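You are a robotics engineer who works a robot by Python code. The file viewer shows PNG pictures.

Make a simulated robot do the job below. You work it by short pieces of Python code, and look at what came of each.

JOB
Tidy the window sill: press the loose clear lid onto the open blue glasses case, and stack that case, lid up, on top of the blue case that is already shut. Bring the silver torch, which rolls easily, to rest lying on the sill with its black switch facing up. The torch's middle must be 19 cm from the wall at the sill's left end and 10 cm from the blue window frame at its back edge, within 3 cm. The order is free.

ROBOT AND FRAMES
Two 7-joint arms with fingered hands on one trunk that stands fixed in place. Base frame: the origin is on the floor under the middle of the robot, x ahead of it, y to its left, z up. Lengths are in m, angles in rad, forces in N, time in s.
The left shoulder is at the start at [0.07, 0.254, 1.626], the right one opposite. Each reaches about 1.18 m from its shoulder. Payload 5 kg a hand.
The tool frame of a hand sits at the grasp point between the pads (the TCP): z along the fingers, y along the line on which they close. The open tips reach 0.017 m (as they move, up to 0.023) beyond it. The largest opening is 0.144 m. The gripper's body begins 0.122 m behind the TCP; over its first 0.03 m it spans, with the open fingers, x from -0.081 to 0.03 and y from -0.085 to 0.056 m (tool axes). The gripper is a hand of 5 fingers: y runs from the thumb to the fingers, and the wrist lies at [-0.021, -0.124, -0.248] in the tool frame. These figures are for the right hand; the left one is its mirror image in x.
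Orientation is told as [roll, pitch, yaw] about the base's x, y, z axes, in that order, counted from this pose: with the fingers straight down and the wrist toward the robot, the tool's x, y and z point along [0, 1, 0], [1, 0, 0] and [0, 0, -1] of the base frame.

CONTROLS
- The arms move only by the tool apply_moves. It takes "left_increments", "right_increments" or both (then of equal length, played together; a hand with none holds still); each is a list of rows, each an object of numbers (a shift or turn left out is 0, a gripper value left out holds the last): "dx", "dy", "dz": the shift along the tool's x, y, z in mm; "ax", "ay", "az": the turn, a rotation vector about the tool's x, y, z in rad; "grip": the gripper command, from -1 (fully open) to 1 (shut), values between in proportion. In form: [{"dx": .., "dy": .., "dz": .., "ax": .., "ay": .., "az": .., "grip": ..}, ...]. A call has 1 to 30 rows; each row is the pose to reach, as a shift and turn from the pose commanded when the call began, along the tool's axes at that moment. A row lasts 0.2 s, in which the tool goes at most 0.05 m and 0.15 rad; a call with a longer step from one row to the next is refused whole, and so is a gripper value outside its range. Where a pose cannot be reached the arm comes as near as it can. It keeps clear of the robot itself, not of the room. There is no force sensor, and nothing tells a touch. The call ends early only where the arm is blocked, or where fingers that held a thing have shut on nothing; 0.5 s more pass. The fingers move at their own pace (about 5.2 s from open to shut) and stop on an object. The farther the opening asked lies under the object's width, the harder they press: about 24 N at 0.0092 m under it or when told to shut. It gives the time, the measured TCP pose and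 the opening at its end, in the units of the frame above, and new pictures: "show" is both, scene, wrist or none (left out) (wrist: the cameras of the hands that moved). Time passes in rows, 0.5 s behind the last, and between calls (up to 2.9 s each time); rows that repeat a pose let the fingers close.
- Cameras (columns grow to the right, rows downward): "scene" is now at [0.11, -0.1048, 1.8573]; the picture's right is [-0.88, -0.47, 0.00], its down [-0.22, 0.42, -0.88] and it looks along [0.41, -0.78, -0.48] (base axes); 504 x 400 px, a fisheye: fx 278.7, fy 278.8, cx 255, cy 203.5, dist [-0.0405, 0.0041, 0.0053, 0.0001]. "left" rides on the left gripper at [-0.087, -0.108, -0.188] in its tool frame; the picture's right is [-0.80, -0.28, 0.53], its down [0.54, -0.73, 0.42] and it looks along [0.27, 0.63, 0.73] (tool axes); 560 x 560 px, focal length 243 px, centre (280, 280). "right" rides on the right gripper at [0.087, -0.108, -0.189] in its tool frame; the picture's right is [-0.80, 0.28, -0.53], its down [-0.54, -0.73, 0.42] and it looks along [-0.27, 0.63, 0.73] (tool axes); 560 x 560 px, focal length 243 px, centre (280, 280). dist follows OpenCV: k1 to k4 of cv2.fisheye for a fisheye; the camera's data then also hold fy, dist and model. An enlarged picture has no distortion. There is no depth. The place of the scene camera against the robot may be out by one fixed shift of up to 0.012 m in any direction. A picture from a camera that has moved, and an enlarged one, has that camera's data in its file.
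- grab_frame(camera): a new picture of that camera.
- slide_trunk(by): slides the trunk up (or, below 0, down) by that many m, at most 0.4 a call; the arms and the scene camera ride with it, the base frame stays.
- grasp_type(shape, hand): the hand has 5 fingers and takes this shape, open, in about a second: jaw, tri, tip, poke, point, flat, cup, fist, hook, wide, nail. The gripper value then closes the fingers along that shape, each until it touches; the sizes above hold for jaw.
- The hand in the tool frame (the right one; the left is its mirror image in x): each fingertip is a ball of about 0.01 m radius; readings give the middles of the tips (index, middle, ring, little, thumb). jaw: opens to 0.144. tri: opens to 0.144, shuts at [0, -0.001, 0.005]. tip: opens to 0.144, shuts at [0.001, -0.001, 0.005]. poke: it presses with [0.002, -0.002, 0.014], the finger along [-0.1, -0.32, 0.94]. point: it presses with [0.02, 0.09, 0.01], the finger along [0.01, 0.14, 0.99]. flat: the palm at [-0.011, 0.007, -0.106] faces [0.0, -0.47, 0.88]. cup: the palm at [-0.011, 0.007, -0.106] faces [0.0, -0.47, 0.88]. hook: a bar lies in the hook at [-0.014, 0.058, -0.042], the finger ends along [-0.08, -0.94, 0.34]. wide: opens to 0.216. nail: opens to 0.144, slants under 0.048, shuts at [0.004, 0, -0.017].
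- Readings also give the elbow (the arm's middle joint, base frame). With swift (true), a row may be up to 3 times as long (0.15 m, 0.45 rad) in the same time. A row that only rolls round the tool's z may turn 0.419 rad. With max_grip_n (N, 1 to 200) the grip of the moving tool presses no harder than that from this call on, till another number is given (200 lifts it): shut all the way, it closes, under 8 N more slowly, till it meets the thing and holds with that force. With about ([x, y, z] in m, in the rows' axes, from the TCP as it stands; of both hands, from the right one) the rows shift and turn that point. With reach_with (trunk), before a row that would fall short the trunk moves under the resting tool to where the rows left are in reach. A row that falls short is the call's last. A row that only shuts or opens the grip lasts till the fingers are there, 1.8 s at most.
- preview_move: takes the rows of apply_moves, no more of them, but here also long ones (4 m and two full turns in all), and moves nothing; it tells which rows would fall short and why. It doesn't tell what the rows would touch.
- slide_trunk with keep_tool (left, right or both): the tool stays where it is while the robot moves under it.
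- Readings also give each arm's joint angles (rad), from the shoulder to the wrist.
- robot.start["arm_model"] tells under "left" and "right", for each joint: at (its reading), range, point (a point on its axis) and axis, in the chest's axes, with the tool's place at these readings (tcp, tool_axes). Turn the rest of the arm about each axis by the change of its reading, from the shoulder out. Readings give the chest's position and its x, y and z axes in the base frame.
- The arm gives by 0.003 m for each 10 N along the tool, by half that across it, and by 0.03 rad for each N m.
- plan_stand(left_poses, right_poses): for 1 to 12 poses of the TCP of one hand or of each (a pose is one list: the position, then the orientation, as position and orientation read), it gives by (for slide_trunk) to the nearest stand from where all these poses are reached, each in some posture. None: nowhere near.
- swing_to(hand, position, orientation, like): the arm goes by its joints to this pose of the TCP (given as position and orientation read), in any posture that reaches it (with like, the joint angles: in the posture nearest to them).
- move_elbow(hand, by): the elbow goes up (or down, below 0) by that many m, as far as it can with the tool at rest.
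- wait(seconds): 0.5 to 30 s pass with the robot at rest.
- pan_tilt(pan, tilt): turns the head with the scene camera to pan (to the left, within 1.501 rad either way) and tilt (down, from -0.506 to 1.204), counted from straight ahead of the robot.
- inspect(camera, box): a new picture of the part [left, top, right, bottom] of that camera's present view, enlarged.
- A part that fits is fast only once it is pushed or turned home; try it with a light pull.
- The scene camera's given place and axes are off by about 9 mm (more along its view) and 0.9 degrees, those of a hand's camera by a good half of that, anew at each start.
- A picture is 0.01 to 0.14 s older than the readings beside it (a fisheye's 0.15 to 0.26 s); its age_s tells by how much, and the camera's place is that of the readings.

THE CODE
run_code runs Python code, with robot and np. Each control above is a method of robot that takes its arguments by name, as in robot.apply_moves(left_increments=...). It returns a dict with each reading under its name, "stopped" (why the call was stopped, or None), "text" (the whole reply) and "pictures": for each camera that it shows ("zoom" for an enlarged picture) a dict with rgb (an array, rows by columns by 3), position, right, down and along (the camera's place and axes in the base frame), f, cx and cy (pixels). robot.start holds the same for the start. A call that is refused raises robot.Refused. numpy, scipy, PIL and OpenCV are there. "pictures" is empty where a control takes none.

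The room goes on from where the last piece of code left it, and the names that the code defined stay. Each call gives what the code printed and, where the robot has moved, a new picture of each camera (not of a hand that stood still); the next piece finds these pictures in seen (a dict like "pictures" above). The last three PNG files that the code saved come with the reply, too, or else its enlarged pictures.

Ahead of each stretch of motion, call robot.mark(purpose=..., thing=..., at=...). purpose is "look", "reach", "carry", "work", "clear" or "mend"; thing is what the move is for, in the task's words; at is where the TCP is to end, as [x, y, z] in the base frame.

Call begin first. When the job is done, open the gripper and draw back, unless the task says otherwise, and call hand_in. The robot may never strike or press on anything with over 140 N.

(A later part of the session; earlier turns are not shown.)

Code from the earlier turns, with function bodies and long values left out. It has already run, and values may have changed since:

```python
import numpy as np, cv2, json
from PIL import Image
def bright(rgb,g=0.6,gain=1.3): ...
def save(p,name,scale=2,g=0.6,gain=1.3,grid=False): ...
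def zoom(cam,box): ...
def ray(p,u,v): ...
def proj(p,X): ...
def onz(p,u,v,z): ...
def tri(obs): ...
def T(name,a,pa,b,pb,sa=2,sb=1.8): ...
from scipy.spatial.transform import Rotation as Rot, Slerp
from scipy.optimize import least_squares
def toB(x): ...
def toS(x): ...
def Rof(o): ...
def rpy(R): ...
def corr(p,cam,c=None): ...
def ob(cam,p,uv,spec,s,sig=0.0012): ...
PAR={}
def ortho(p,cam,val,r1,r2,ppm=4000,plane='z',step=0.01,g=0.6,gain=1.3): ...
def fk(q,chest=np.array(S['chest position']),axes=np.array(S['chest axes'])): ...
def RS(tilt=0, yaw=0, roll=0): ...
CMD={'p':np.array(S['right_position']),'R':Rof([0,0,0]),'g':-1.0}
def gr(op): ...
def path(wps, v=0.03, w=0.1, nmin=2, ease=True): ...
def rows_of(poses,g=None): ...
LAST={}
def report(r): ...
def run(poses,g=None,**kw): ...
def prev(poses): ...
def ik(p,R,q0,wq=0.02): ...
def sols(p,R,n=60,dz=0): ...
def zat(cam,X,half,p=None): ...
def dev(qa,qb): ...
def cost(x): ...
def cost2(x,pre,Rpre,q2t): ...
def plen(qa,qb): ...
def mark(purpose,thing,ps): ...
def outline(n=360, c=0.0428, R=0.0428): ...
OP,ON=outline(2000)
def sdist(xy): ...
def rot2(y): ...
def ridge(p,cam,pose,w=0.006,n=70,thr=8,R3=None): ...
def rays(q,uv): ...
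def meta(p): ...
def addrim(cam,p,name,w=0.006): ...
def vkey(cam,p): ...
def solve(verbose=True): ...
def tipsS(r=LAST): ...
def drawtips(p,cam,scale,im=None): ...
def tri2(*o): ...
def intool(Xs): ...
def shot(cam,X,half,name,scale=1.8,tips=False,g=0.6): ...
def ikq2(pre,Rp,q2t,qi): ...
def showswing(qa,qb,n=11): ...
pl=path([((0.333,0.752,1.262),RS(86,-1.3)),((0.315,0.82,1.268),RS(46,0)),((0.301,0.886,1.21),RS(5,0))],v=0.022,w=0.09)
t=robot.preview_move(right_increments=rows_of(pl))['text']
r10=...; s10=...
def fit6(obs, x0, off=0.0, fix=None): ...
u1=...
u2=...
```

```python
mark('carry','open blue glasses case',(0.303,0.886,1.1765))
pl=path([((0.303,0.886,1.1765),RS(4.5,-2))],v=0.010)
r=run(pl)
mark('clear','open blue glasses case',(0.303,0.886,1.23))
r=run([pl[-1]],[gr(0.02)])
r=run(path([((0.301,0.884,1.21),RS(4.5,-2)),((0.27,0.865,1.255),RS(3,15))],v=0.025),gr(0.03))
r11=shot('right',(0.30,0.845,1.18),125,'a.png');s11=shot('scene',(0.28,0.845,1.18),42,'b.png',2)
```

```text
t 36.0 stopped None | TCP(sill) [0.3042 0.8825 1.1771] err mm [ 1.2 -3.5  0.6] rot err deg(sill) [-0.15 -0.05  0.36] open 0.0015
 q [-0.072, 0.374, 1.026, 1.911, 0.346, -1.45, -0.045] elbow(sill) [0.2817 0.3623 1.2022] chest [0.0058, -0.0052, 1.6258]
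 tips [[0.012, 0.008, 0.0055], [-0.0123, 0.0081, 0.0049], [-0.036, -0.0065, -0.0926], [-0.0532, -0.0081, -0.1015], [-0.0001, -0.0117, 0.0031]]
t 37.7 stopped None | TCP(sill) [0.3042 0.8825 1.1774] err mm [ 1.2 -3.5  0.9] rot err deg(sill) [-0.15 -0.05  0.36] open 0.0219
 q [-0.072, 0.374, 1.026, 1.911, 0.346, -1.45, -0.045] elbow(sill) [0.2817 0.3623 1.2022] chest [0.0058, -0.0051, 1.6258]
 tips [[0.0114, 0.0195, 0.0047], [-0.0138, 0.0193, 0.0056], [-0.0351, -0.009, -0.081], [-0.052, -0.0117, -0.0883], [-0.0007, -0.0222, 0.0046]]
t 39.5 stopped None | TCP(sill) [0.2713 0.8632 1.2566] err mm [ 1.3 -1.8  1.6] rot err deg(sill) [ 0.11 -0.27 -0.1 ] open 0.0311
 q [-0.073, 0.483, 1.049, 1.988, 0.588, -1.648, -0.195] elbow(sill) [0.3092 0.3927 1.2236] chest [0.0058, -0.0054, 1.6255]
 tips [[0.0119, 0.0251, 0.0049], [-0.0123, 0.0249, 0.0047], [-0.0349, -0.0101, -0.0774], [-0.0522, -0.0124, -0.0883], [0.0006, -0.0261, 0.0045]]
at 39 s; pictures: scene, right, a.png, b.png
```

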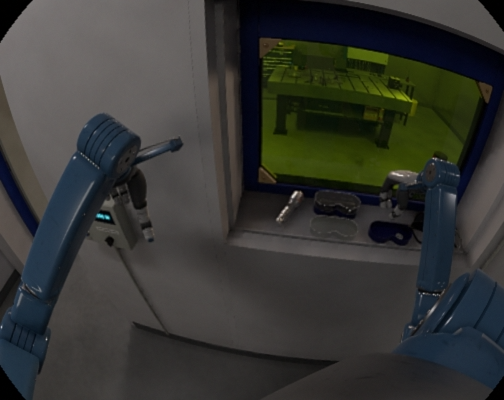

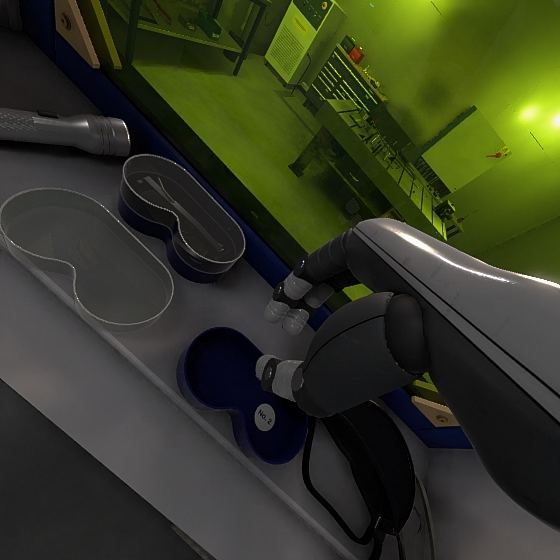

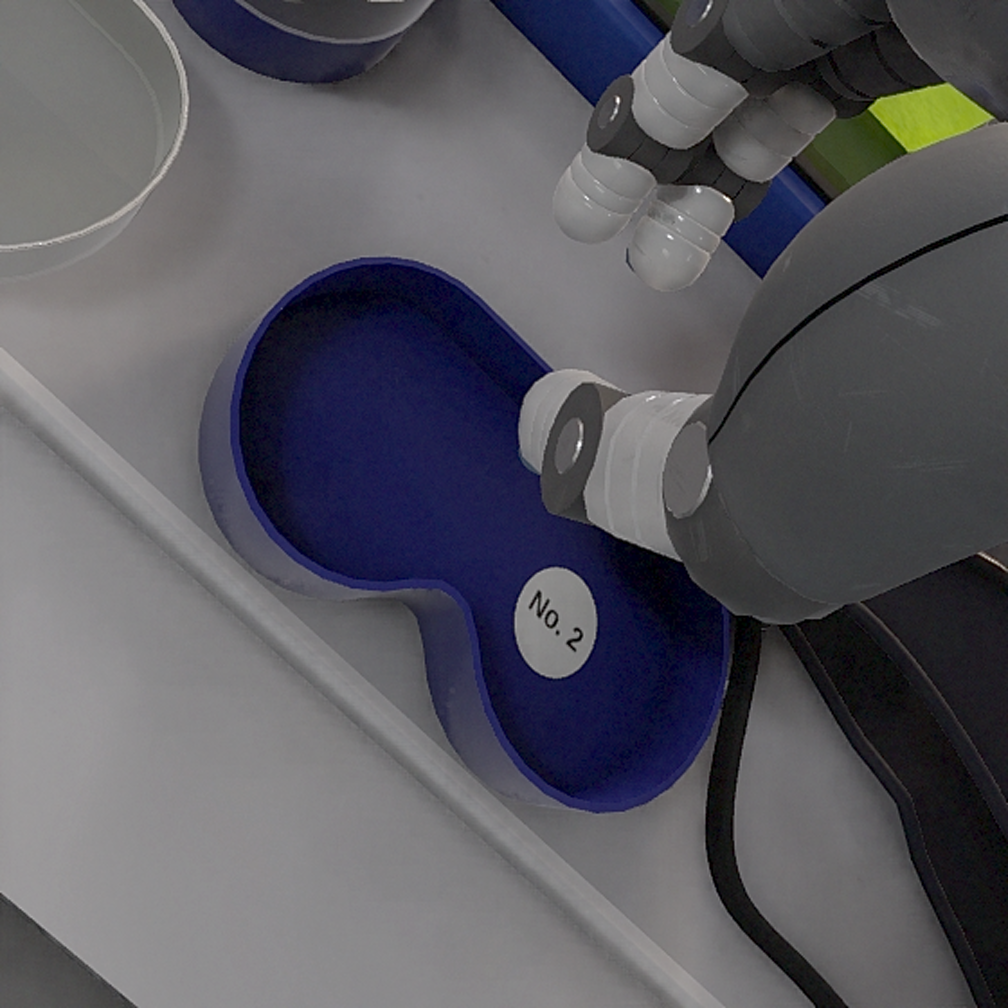

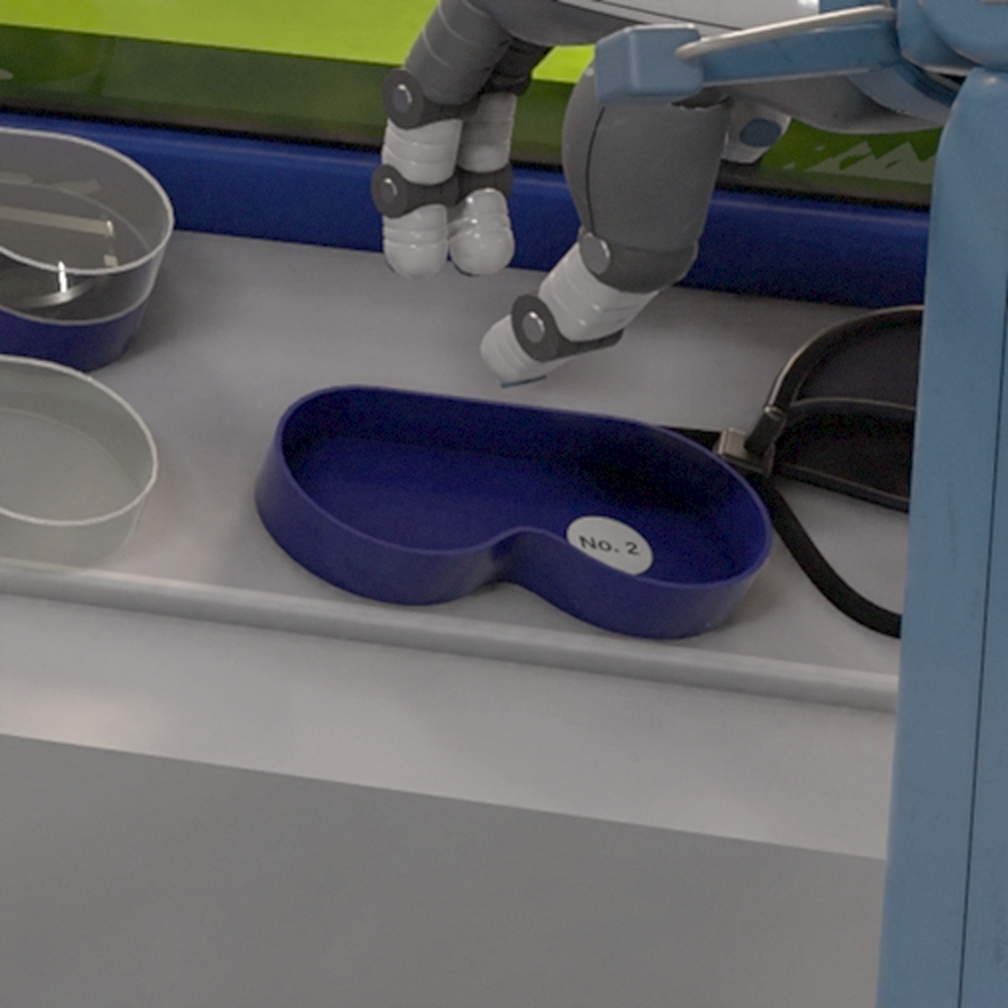

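```python
r11A=zoom('right',[0,120,250,370])
for nm in('lid','shut'): addrim('right',r11A,nm,0.005)
ob('right',r11,(0,893),('f60','bF','z0'),1.8)
solve()
u1=np.array([(385,261),(310,282),(260,330),(235,420),(253,505),(305,563),(380,586),(432,584),(467,608),(478,670),(510,745),(560,798),(620,807),(690,758),(726,670),(450,281),(520,343)])/1.8
u2=np.array([(350,388),(300,400),(278,438),(305,495),(360,535),(440,553),(490,542),(525,530),(570,545),(625,574),(690,586),(748,572),(771,531),(740,475),(670,432),(500,405)])/2
fx={2:PAR['z1']+0.029,3:0,4:0}
print()
xc=fit6([('right',r11,u1),('scene',s11,u2)],[0.30,0.84,1.184,0,0,0],fix={3:0,4:0})
fit6([('right',r11,u1)],xc,fix=fx);fit6([('scene',s11,u2)],xc,fix=fx)
pl=path([((0.09,0.835,1.26),RS(0,90))],v=0.03,w=0.12)
ex=[(toB(p),R) for p,R in [((0.09,0.835,1.17),RS(0,90)),((0.09,0.835,1.22),RS(0,90)),((0.30,0.84,1.22),RS(0,90)),((0.30,0.84,1.19),RS(0,90)),((0.30,0.84,1.28),RS(0,90)),((0.10,0.94,1.28),RS(0,90)),((0.10,0.94,1.25),RS(0,90))]]
prev(pl+ex)
```

```text
lid right 63
shut right 64
scene [ 0.0053 -0.0064  0.0168 -0.0065 -0.0012  0.0025] [0.0019 0.0021 0.0026 0.0023 0.0022 0.0014]
right [-0.0033 -0.0063  0.0017  0.0024  0.0141 -0.0115] [0.0008 0.0008 0.0014 0.0017 0.002  0.0011]
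left [ 0.0014  0.0023 -0.0053 -0.0013 -0.001   0.0025] [0.0025 0.0024 0.0034 0.0047 0.0033 0.0049]
  view left [ 0.0001  0.0001 -0.0001 -0.0001 -0.0001  0.0002]
  view right [ 0.     -0.     -0.0001 -0.0006  0.0002 -0.0003]
  view right [ 0.0006 -0.0002  0.001  -0.0001  0.0015 -0.0001]
  view right [-0.0004 -0.0003 -0.0004  0.0009 -0.0002 -0.0005]
  view right [-0.0004  0.0004 -0.0001 -0.     -0.0009  0.0004]
  view scene [ 0.0006 -0.0002  0.0003 -0.0002  0.0005 -0.0003]
  view scene [-0.0001 -0.0001  0.0001  0.0004 -0.0001  0.001 ]
  view scene [-0.0004  0.0002 -0.0003 -0.0004 -0.0005 -0.0006]
{'aL0': (-0.2624, 0.0016), 'bF': (0.7279, 0.0009), 'z0': (1.1424, 0.0015), 'aL0b': (-0.2629, 0.0017), 'bS': (0.793, 0.0013), 'aL': (-0.2471, 0.0017), 'wi_b': (0.8062, 0.0014), 'z1': (1.1552, 0.0019), 'bc_a': (-0.2566, 0.0019), 'bW': (1.0009, 0.0018), 'se_a': (-0.2003, 0.0017), 'sc_a': (-0.1784, 0.0019), 'sc_b': (0.9993, 0.0029), 'sc_z': (1.2224, 0.0024), 'tr_a': (-0.197, 0.0018), 'tr_b': (1.0022, 0.0019), 'tr_z': (1.2007, 0.0019), 'ln_a': (0.0921, 0.0013), 'ln_b': (0.8091, 0.0047), 'ln_z': (1.1858, 0.0064), 'cn_a': (0.1016, 0.001), 'cn_b': (0.9147, 0.0057), 'cn_z': (1.2135, 0.0056), 'cm_z': (1.1871, 0.0059), 'cl_b': (0.9183, 0.0021), 'se2_a': (0.5987, 0.0021), 'zTop': (1.8599, 0.0026), 'g_a': (0.3487, 0.0023), 'g_b': (0.9003, 0.0031), 'g_z': (1.1644, 0.0043), 'sc2_a': (0.5785, 0.0027), 'aR': (0.6511, 0.0026), 'tr2_a': (0.5968, 0.0021), 'tt_a': (-0.1342, 0.0019), 'tt_z': (1.2081, 0.0019), 'sw_a': (0.2902, 0.0012), 'sw_b': (0.8349, 0.0013), 'sw_z': (1.1917, 0.0026), 'lid_a': (0.0903, 0.0007), 'lid_b': (0.8347, 0.001), 'lid_z': (1.1836, 0.0014), 'lid_y': (-0.0005, 0.0017), 'shut_a': (0.1003, 0.0008), 'shut_b': (0.9395, 0.0012), 'shut_z': (1.2129, 0.0014), 'shut_y': (0.0008, 0.0019),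 'sx': (0.974, 0.003), 'sy': (0.9724, 0.0034)}
[('right', ('tt_a', 'tr_b', 'tt_z'), 2.8)]
scene lid 0.11; scene shut 0.14; scene lid 0.12; scene shut 0.14; right lid 0.13; right shut 0.49; right lid 0.12; right shut 0.13; right lid 0.1; right shut 0.15; right lid 0.09; right shut 0.13; 
pose [0.301  0.8405 1.1866] deg [-0.    0.    0.32] med res mm 0.48 n 35
pose [0.3007 0.8413 1.1842] deg [-0.    0.    0.36] med res mm 0.29 n 20
pose [0.303  0.8431 1.1842] deg [-0.    0.   -0.06] med res mm 0.31 n 19
20 every row is in reach
right fingertips at the last pose, as now bent (base frame): [[0.601, -0.708, 1.246], [0.618, -0.725, 1.246], [0.609, -0.766, 1.329], [0.62, -0.779, 1.339], [0.573, -0.752, 1.247]]
at 39 s; pictures: scene, 111_zoom.png
```

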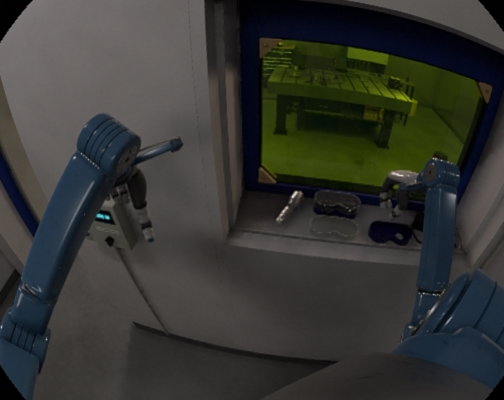

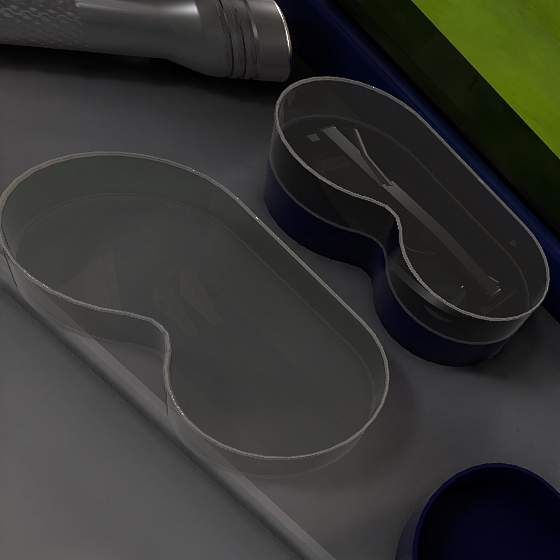

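```python
mark('reach','loose clear lid',(0.09,0.835,1.17))
pl=path([((0.089,0.834,1.25),RS(0,91))],v=0.03,w=0.12)
r=run(pl,-1.0)
r=robot.grasp_type(shape='wide',hand='right');report(r);CMD['g']=-1
print(tipsS())
r12=shot('right',(0.09,0.835,1.2),150,'a.png');s12=shot('scene',(0.09,0.86,1.24),62,'b.png',2)
```

```text
t 42.7 stopped None | TCP(sill) [0.0903 0.8315 1.2507] err mm [ 1.3 -2.5  0.7] rot err deg(sill) [-0.06  0.11  0.07] open 0.139
 q [-0.056, 0.819, 0.607, 1.735, 1.375, -1.716, -0.923] elbow(sill) [0.3721 0.4886 1.3197] chest [0.0066, -0.0045, 1.6249]
 tips [[0.0126, 0.0815, 0.005], [-0.0126, 0.0821, 0.0063], [-0.0349, -0.0101, -0.0774], [-0.0522, -0.0124, -0.0883], [-0.0003, -0.0834, 0.0032]]
t 43.6 stopped None | TCP(sill) [0.0893 0.8315 1.2503] err mm [ 0.3 -2.5  0.3] rot err deg(sill) [-0.23  0.28  0.12] open 0.2151
 q [-0.056, 0.817, 0.609, 1.735, 1.377, -1.716, -0.925] elbow(sill) [0.3724 0.4882 1.319 ] chest [0.007, -0.0043, 1.6251]
 tips [[0.0087, 0.1169, -0.0248], [-0.0154, 0.1167, -0.0233], [-0.0394, 0.1142, -0.0268], [-0.0656, 0.1006, -0.0434], [0.0002, -0.119, -0.0217]]
[[-0.0273  0.8206  1.2757]
 [-0.0276  0.8447  1.2741]
 [-0.0255  0.8688  1.2775]
 [-0.0123  0.8953  1.2939]
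 [ 0.2084  0.8337  1.2714]]
at 44 s; pictures: scene, right, a.png, b.png
```

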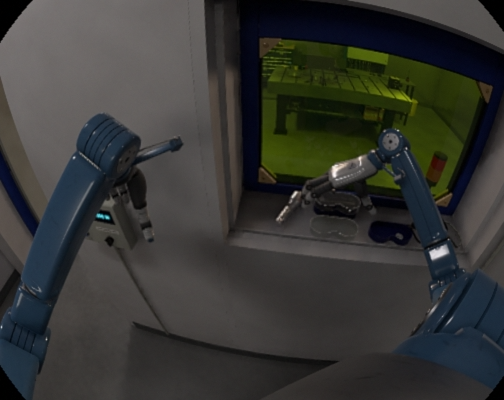

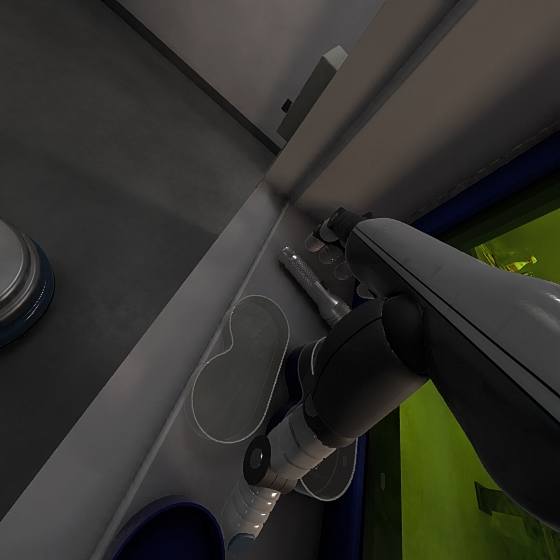

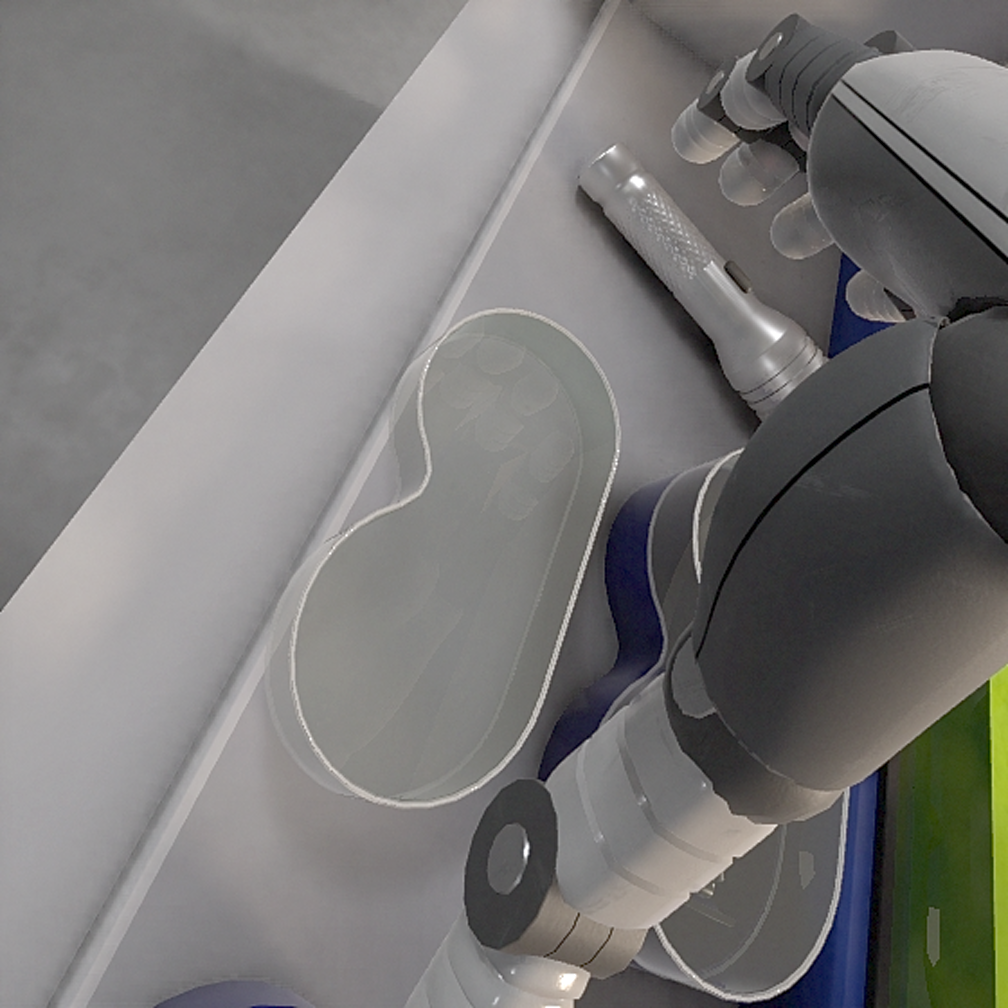

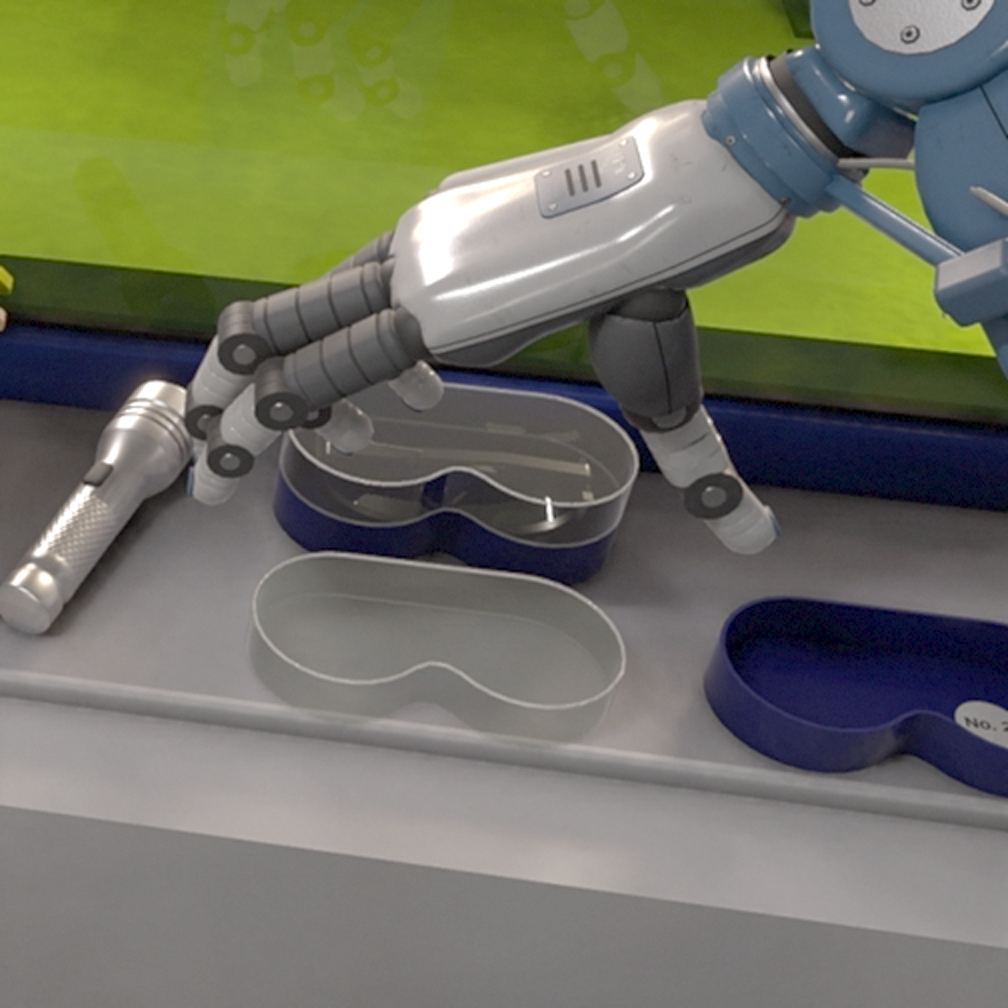

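```python
def gw(op): return float(np.clip(1-op/0.108,-1,1))
uv=ridge(r12,'right',[PAR['lid_a'],PAR['lid_b'],PAR['lid_z'],0],0.005)
fit6([('right',r12,uv)],[0.09,0.835,1.1836,0,0,0],fix={3:0,4:0})
mark('reach','loose clear lid',(0.09,0.8355,1.165))
pl=path([((0.0895,0.8355,1.195),RS(0,91))],v=0.014)
r=run(pl,gw(0.186));print(tipsS())
r13=shot('right',(0.09,0.835,1.18),170,'a.png');s13=shot('scene',(0.09,0.86,1.21),55,'b.png',2)
```

```text
pose [0.09   0.8359 1.1828] deg [ 0.   -0.    0.04] med res mm 0.09 n 71
t 45.3 stopped None | TCP(sill) [0.0904 0.834  1.1957] err mm [ 0.9 -1.5  0.7] rot err deg(sill) [-0.12  0.23  0.01] open 0.1819
 q [-0.084, 0.773, 0.579, 1.686, 1.337, -1.651, -1.0] elbow(sill) [0.3683 0.4688 1.3022] chest [0.007, -0.0043, 1.6251]
 tips [[0.0079, 0.1002, -0.0095], [-0.0161, 0.1025, -0.0081], [-0.039, 0.1034, -0.0139], [-0.0622, 0.0994, -0.041], [0.0, -0.1016, -0.0082]]
[[-0.0096  0.8244  1.2056]
 [-0.0123  0.8483  1.2042]
 [-0.0136  0.8712  1.2099]
 [-0.0099  0.8946  1.237 ]
 [ 0.1921  0.8358  1.2035]]
at 45 s; pictures: scene, right, a.png, b.png
```

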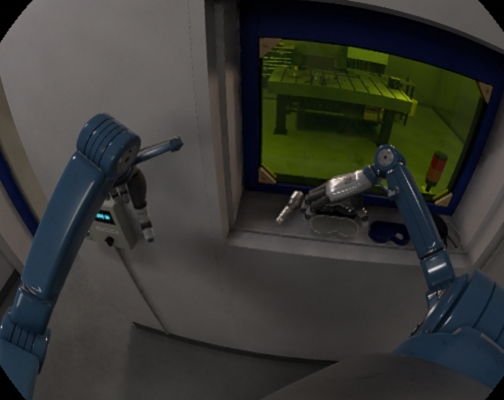

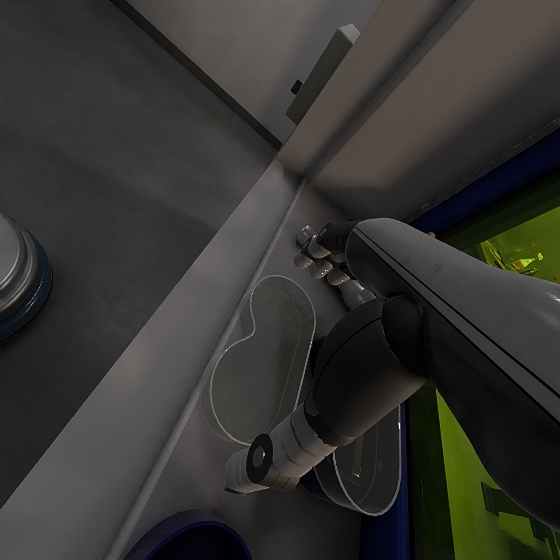

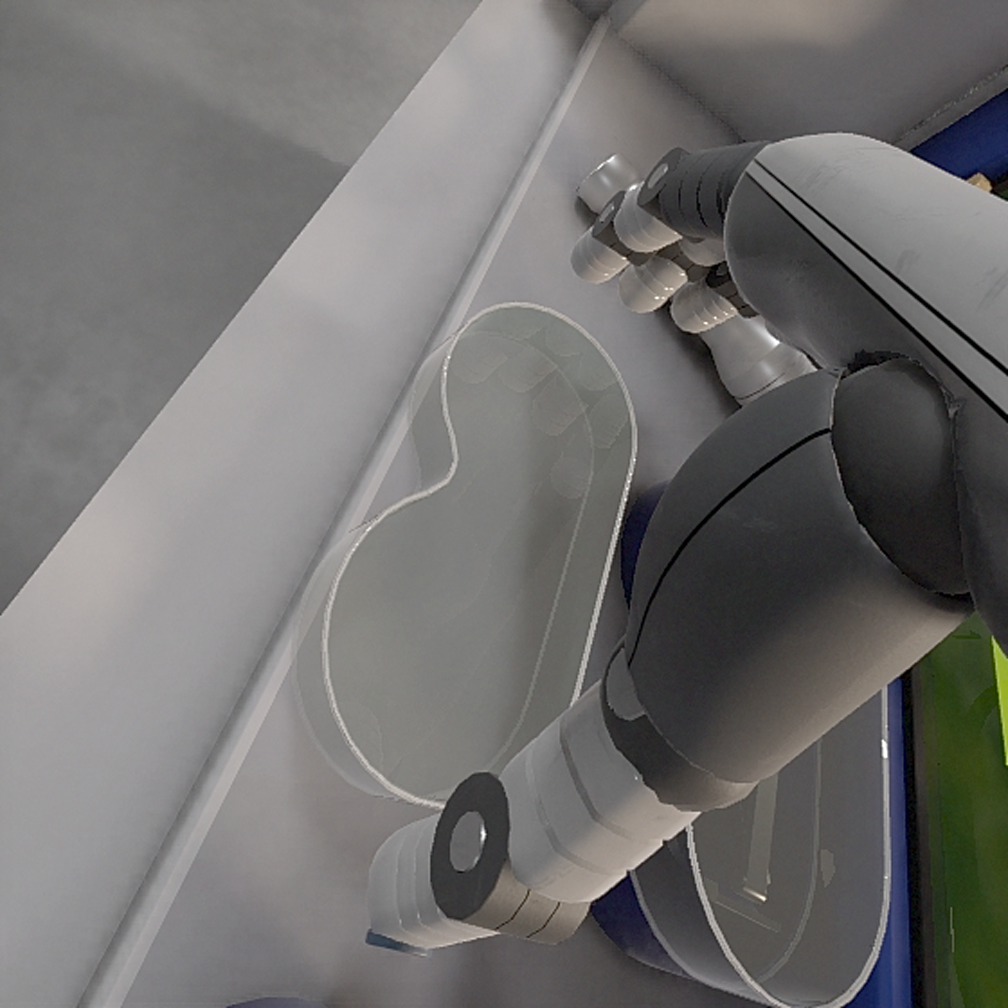

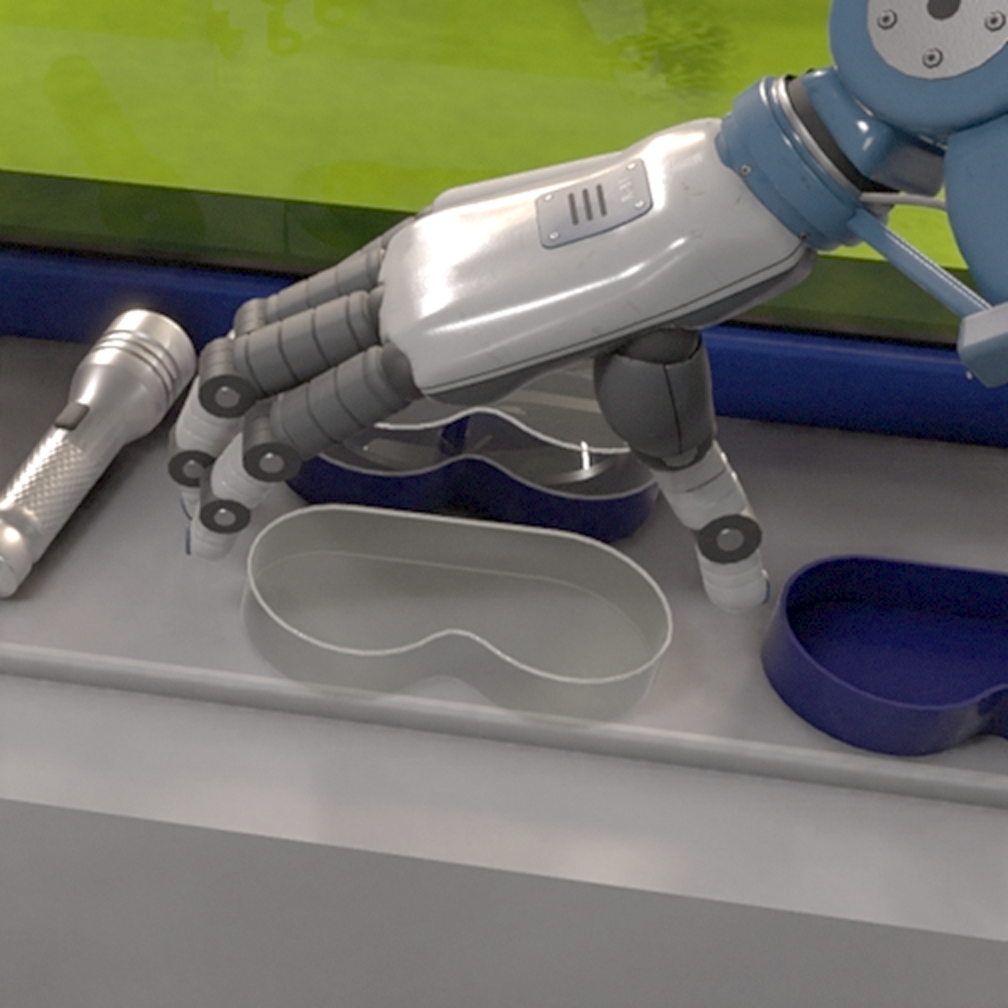

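```python
mark('reach','loose clear lid',(0.089,0.8348,1.168))
pl=path([((0.089,0.8348,1.168),RS(0,91))],v=0.012)
r=run(pl+[pl[-1]],[gw(0.186)]*len(pl)+[gw(0.160)],max_grip_n=20);print(tipsS())
r14=shot('right',(0.09,0.835,1.18),170,'a.png');s14=shot('scene',(0.09,0.86,1.21),55,'b.png',2)
uv=ridge(r14,'right',[PAR['lid_a'],PAR['lid_b'],PAR['lid_z'],0],0.006);uv2=ridge(s14,'scene',[PAR['lid_a'],PAR['lid_b'],PAR['lid_z'],0],0.006)
x=fit6([('right',r14,uv)],[0.09,0.835,1.1836,0,0,0])
x=fit6([('right',r14,uv),('scene',s14,uv2)],[0.09,0.835,1.1836,0,0,0])
```

```text
t 47.9 stopped None | TCP(sill) [0.0877 0.8341 1.1682] err mm [-1.3 -0.7  0.2] rot err deg(sill) [-0.01  0.34  0.01] open 0.1658
 q [-0.096, 0.752, 0.565, 1.663, 1.319, -1.618, -1.035] elbow(sill) [0.3652 0.4622 1.2929] chest [0.0067, -0.0043, 1.6251]
 tips [[0.0093, 0.0941, -0.0025], [-0.016, 0.0917, -0.0014], [-0.0396, 0.0879, -0.0022], [-0.0624, 0.085, -0.0302], [0.0008, -0.0886, -0.0014]]
[[-0.0062  0.8231  1.1713]
 [-0.0043  0.8485  1.1702]
 [-0.0009  0.8722  1.1709]
 [ 0.0018  0.895   1.1989]
 [ 0.1763  0.8349  1.1691]]
pose [0.0887 0.8348 1.1844] deg [-0.15 -0.9  -0.97] med res mm 0.2 n 44
pose [0.0895 0.8345 1.185 ] deg [ 0.2  -0.89 -0.73] med res mm 0.21 n 103
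at 48 s; pictures: scene, right, a.png, b.png
```

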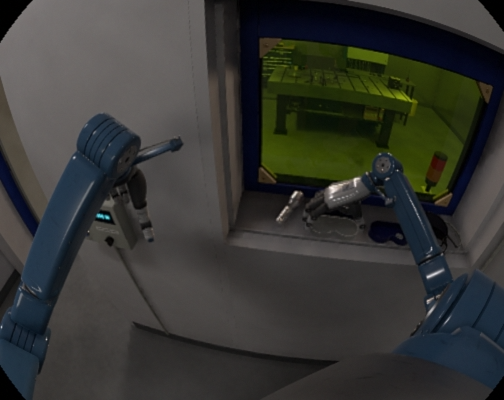

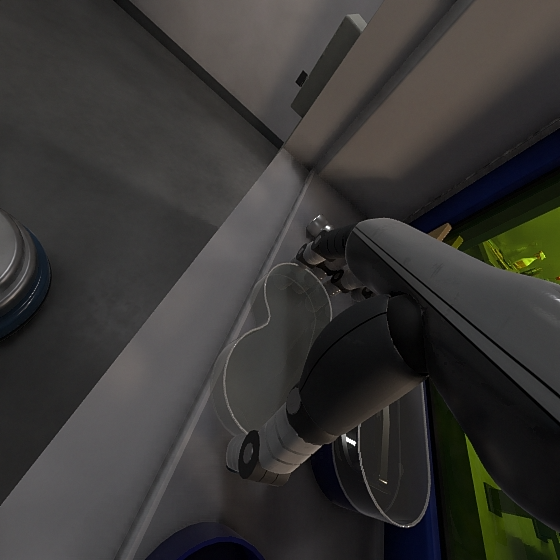

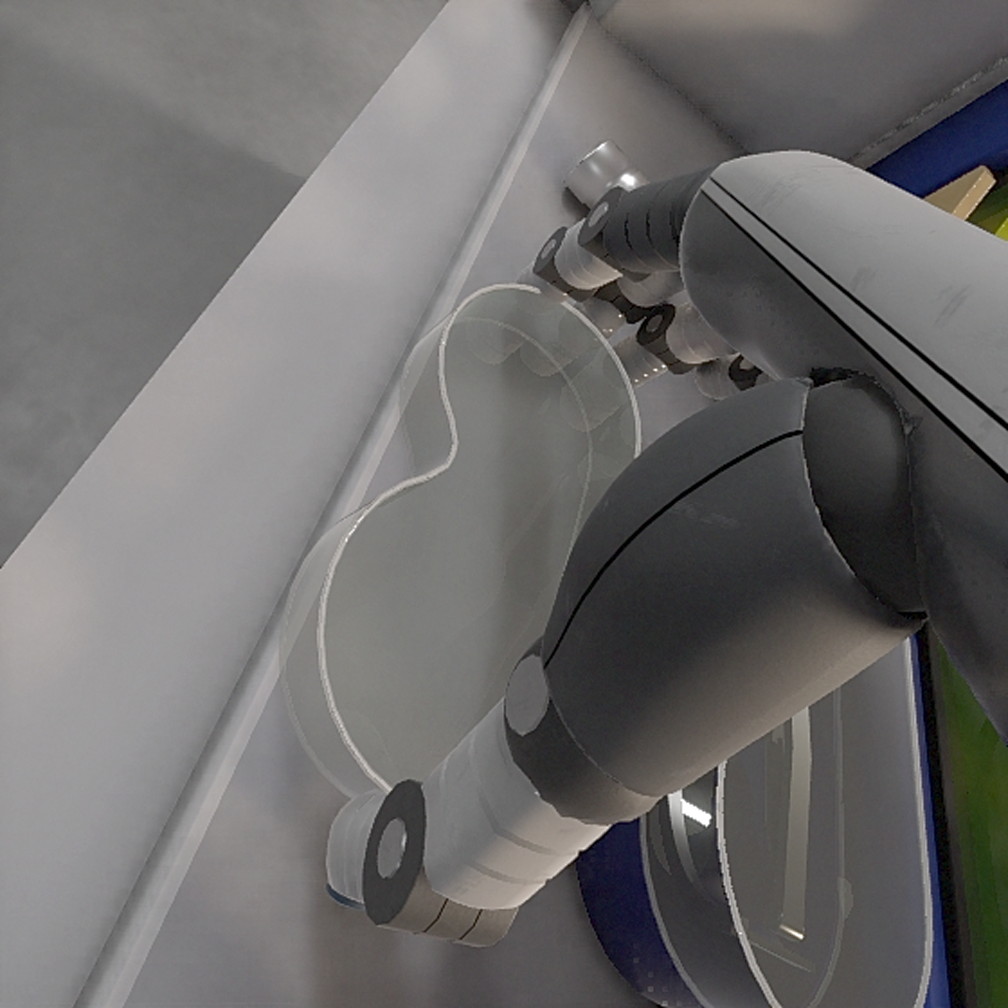

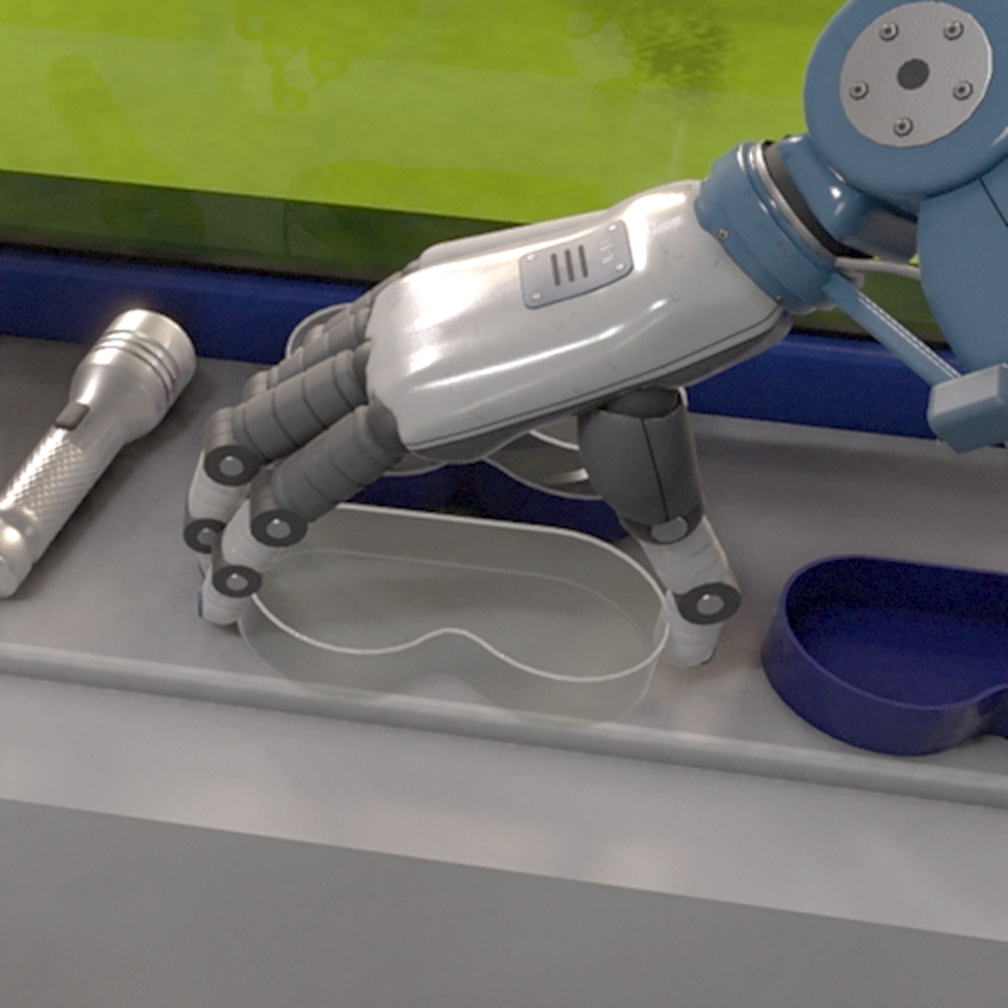

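```python
mark('carry','loose clear lid',(0.300,0.843,1.197))
pl=path([((0.095,0.833,1.212),RS(0,91)),((0.19,0.836,1.228),RS(0,91.5)),((0.288,0.842,1.222),RS(0,92)),((0.300,0.843,1.208),RS(0,92))],v=0.024)
r=run(pl);print(tipsS())
def lidfit(guess,names=('a.png','b.png'),w=0.006):
    a=shot('right',guess[:3]-np.array([0,0,0.02]),150,names[0],scale=2);b=shot('scene',guess[:3]-np.array([0,0,0.02]),38,names[1],2)
    x=np.array(guess,float)
    for ww in (w,0.0025):
        R3=Rot.from_rotvec(x[3:]).as_matrix()
        uv=ridge(a,'right',[*x[:3],0],ww,n=120,R3=R3);uv2=ridge(b,'scene',[*x[:3],0],ww,n=120,R3=R3)
        x=fit6([('right',a,uv),('scene',b,uv2)],x)
    print('hand only');xh=fit6([('right',a,uv)],x)
    return x,xh,a,b,uv,uv2
tc=toS(LAST['right_position'])
xl,xlh,r15,s15,uvr,uvs=lidfit(np.r_[tc+[0.0013,0.0006,0.0165],0,-0.015,0])
```

```text
t 51.0 stopped None | TCP(sill) [0.3009 0.8405 1.208 ] err mm [ 0.9 -2.5 -0. ] rot err deg(sill) [-0.11 -0.06 -0.07] open 0.1644
 q [-0.386, 0.883, 0.913, 1.473, 1.52, -1.73, -1.316] elbow(sill) [0.458  0.4355 1.3655] chest [0.0053, -0.0064, 1.6263]
 tips [[0.0093, 0.0924, -0.0021], [-0.0147, 0.0918, 0.001], [-0.0388, 0.0843, -0.0018], [-0.0621, 0.0823, -0.028], [-0.0001, -0.0917, -0.0036]]
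[[0.2088 0.8281 1.21  ]
 [0.2086 0.8521 1.2069]
 [0.2153 0.8765 1.2096]
 [0.2165 0.8999 1.2358]
 [0.3925 0.8437 1.2117]]
pose [0.3007 0.8428 1.222 ] deg [ 0.77 -1.73  0.85] med res mm 0.29 n 167
pose [0.3009 0.8427 1.2219] deg [ 0.84 -1.64  0.87] med res mm 0.25 n 151
hand only
pose [0.3021 0.8423 1.2245] deg [-0.75 -2.51  0.49] med res mm 0.24 n 62
at 51 s; pictures: scene, right, a.png, b.png
```

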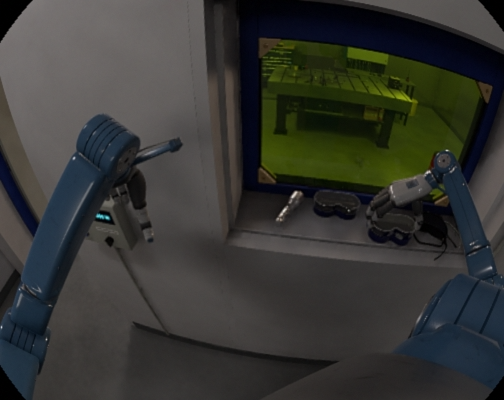

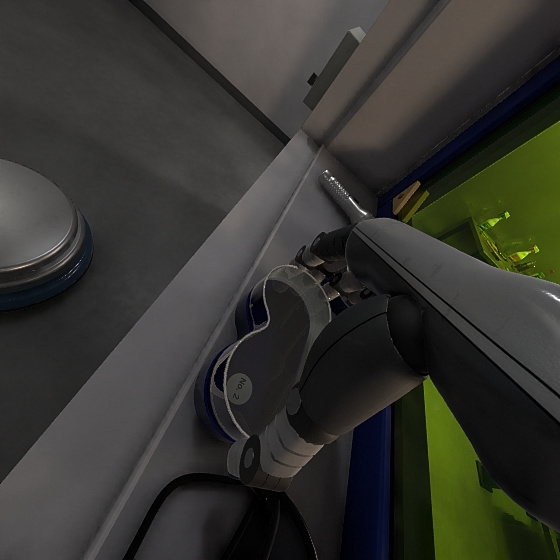

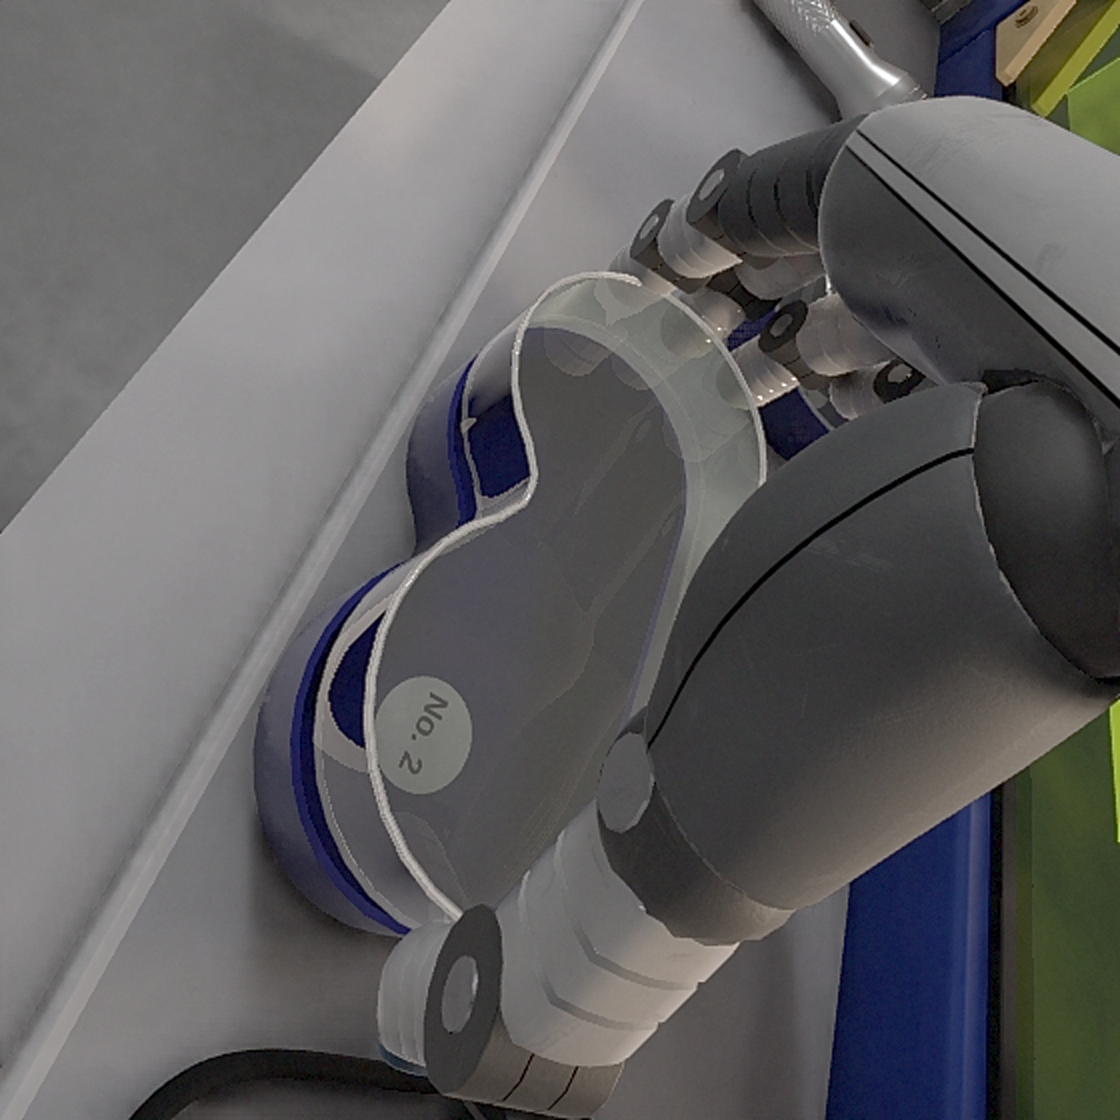

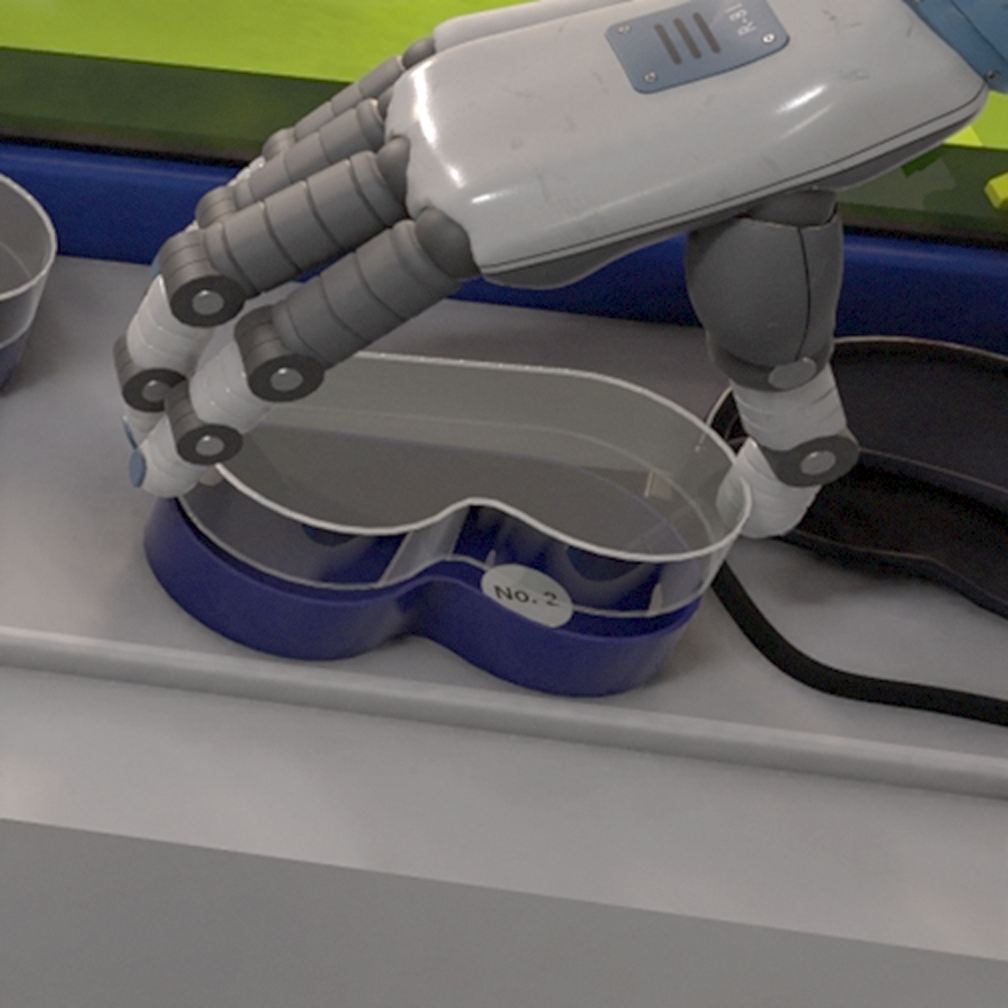

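```python
def fitm(obs,x0,fix=None):
    # obs: (cam,p,uv,dz,off)
    RR=[rays(corr(p,c),np.asarray(uv,float))+(dz,off) for c,p,uv,dz,off in obs]
    def f(x):
        R=Rot.from_rotvec(x[3:]).as_matrix();r=[]
        for o,D,dz,off in RR:
            o2=(o-x[:3])@R;D2=D@R;X=o2+D2*((dz-o2[2])/D2[:,2:])
            r.append((sdist(X[:,:2]/[PAR['sx'],PAR['sy']])-off)/0.0005*min(1,np.sqrt(25/len(D))))
        if fix: r.append(np.array([(x[i]-v)*1e5 for i,v in fix.items()]))
        return np.concatenate(r)
    so=least_squares(f,x0,loss='cauchy',f_scale=1.5,x_scale=0.01)
    print('pose',so.x[:3],'deg',np.degrees(so.x[3:]).round(2),'med res mm',round(float(np.median(abs(so.fun)))*.5,2));return so.x
cr=np.array([(400,567),(345,605),(312,660),(296,740),(305,810),(340,882),(390,927),(452,420),(453,470),(461,515),(466,375),(545,326),(600,348),(655,395),(690,480),(680,560),(650,660)])/2
cb=np.array([(147,555),(175,595),(230,635),(310,659),(370,650),(410,634),(450,645),(510,675),(590,694),(640,687)])/2
cs=np.array([(330,594),(380,594),(425,577),(530,620),(610,639),(660,632),(230,560),(400,442),(500,450),(600,473)])/2
print('case');xc2=fitm([('right',r15,cr,0,0),('scene',s15,cb,-0.0285,0.0009),('scene',s15,cs,0,0)],xc,fix={3:0,4:0})
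lr=np.array([(322,700),(321,760),(338,830),(375,895),(350,620),(466,400),(470,460),(478,505),(490,350),(560,315),(640,350),(695,440),(698,520)])/2
ls=np.array([(200,527),(250,563),(320,585),(380,585),(420,571),(450,560),(590,612),(640,614),(690,600),(400,415),(500,423),(580,434),(650,470)])/2
print('lid');xl2=fitm([('right',r15,uvr,0,0),('scene',s15,uvs,0,0),('right',r15,lr,-0.0285,0),('scene',s15,ls,-0.0285,0)],xl)
print('lid lower centre',xl2[:3]+Rot.from_rotvec(xl2[3:]).apply([0,0,-0.0285]))
def overlay(p,cam,items,scale=2):
    im=cv2.resize(bright(p['rgb']),None,fx=scale,fy=scale,interpolation=cv2.INTER_CUBIC);q=corr(p,cam)
    for x,dz,col in items:
        P=np.c_[OP[::16]*[PAR['sx'],PAR['sy']],np.full(len(OP[::16]),dz)];X=Rot.from_rotvec(x[3:]).apply(P)+x[:3]
        for u,v in proj(q,toB(X))*scale: cv2.circle(im,(int(u),int(v)),1,col,-1)
    return im
it=[(xc2,0,(255,255,0)),(xc2,-0.0285,(255,128,0)),(xl2,0,(255,0,0)),(xl2,-0.0285,(0,255,0))]
Image.fromarray(overlay(r15,'right',it)).save('a.png');Image.fromarray(overlay(s15,'scene',it)).save('b.png')
```

```text
case
pose [0.3029 0.8436 1.186 ] deg [-0.    0.   -1.66] med res mm 0.58
lid
pose [0.3008 0.843  1.222 ] deg [ 0.86 -1.67  0.78] med res mm 0.23
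lid lower centre [0.3016 0.8434 1.1935]
at 51 s; pictures: a.png, b.png
```

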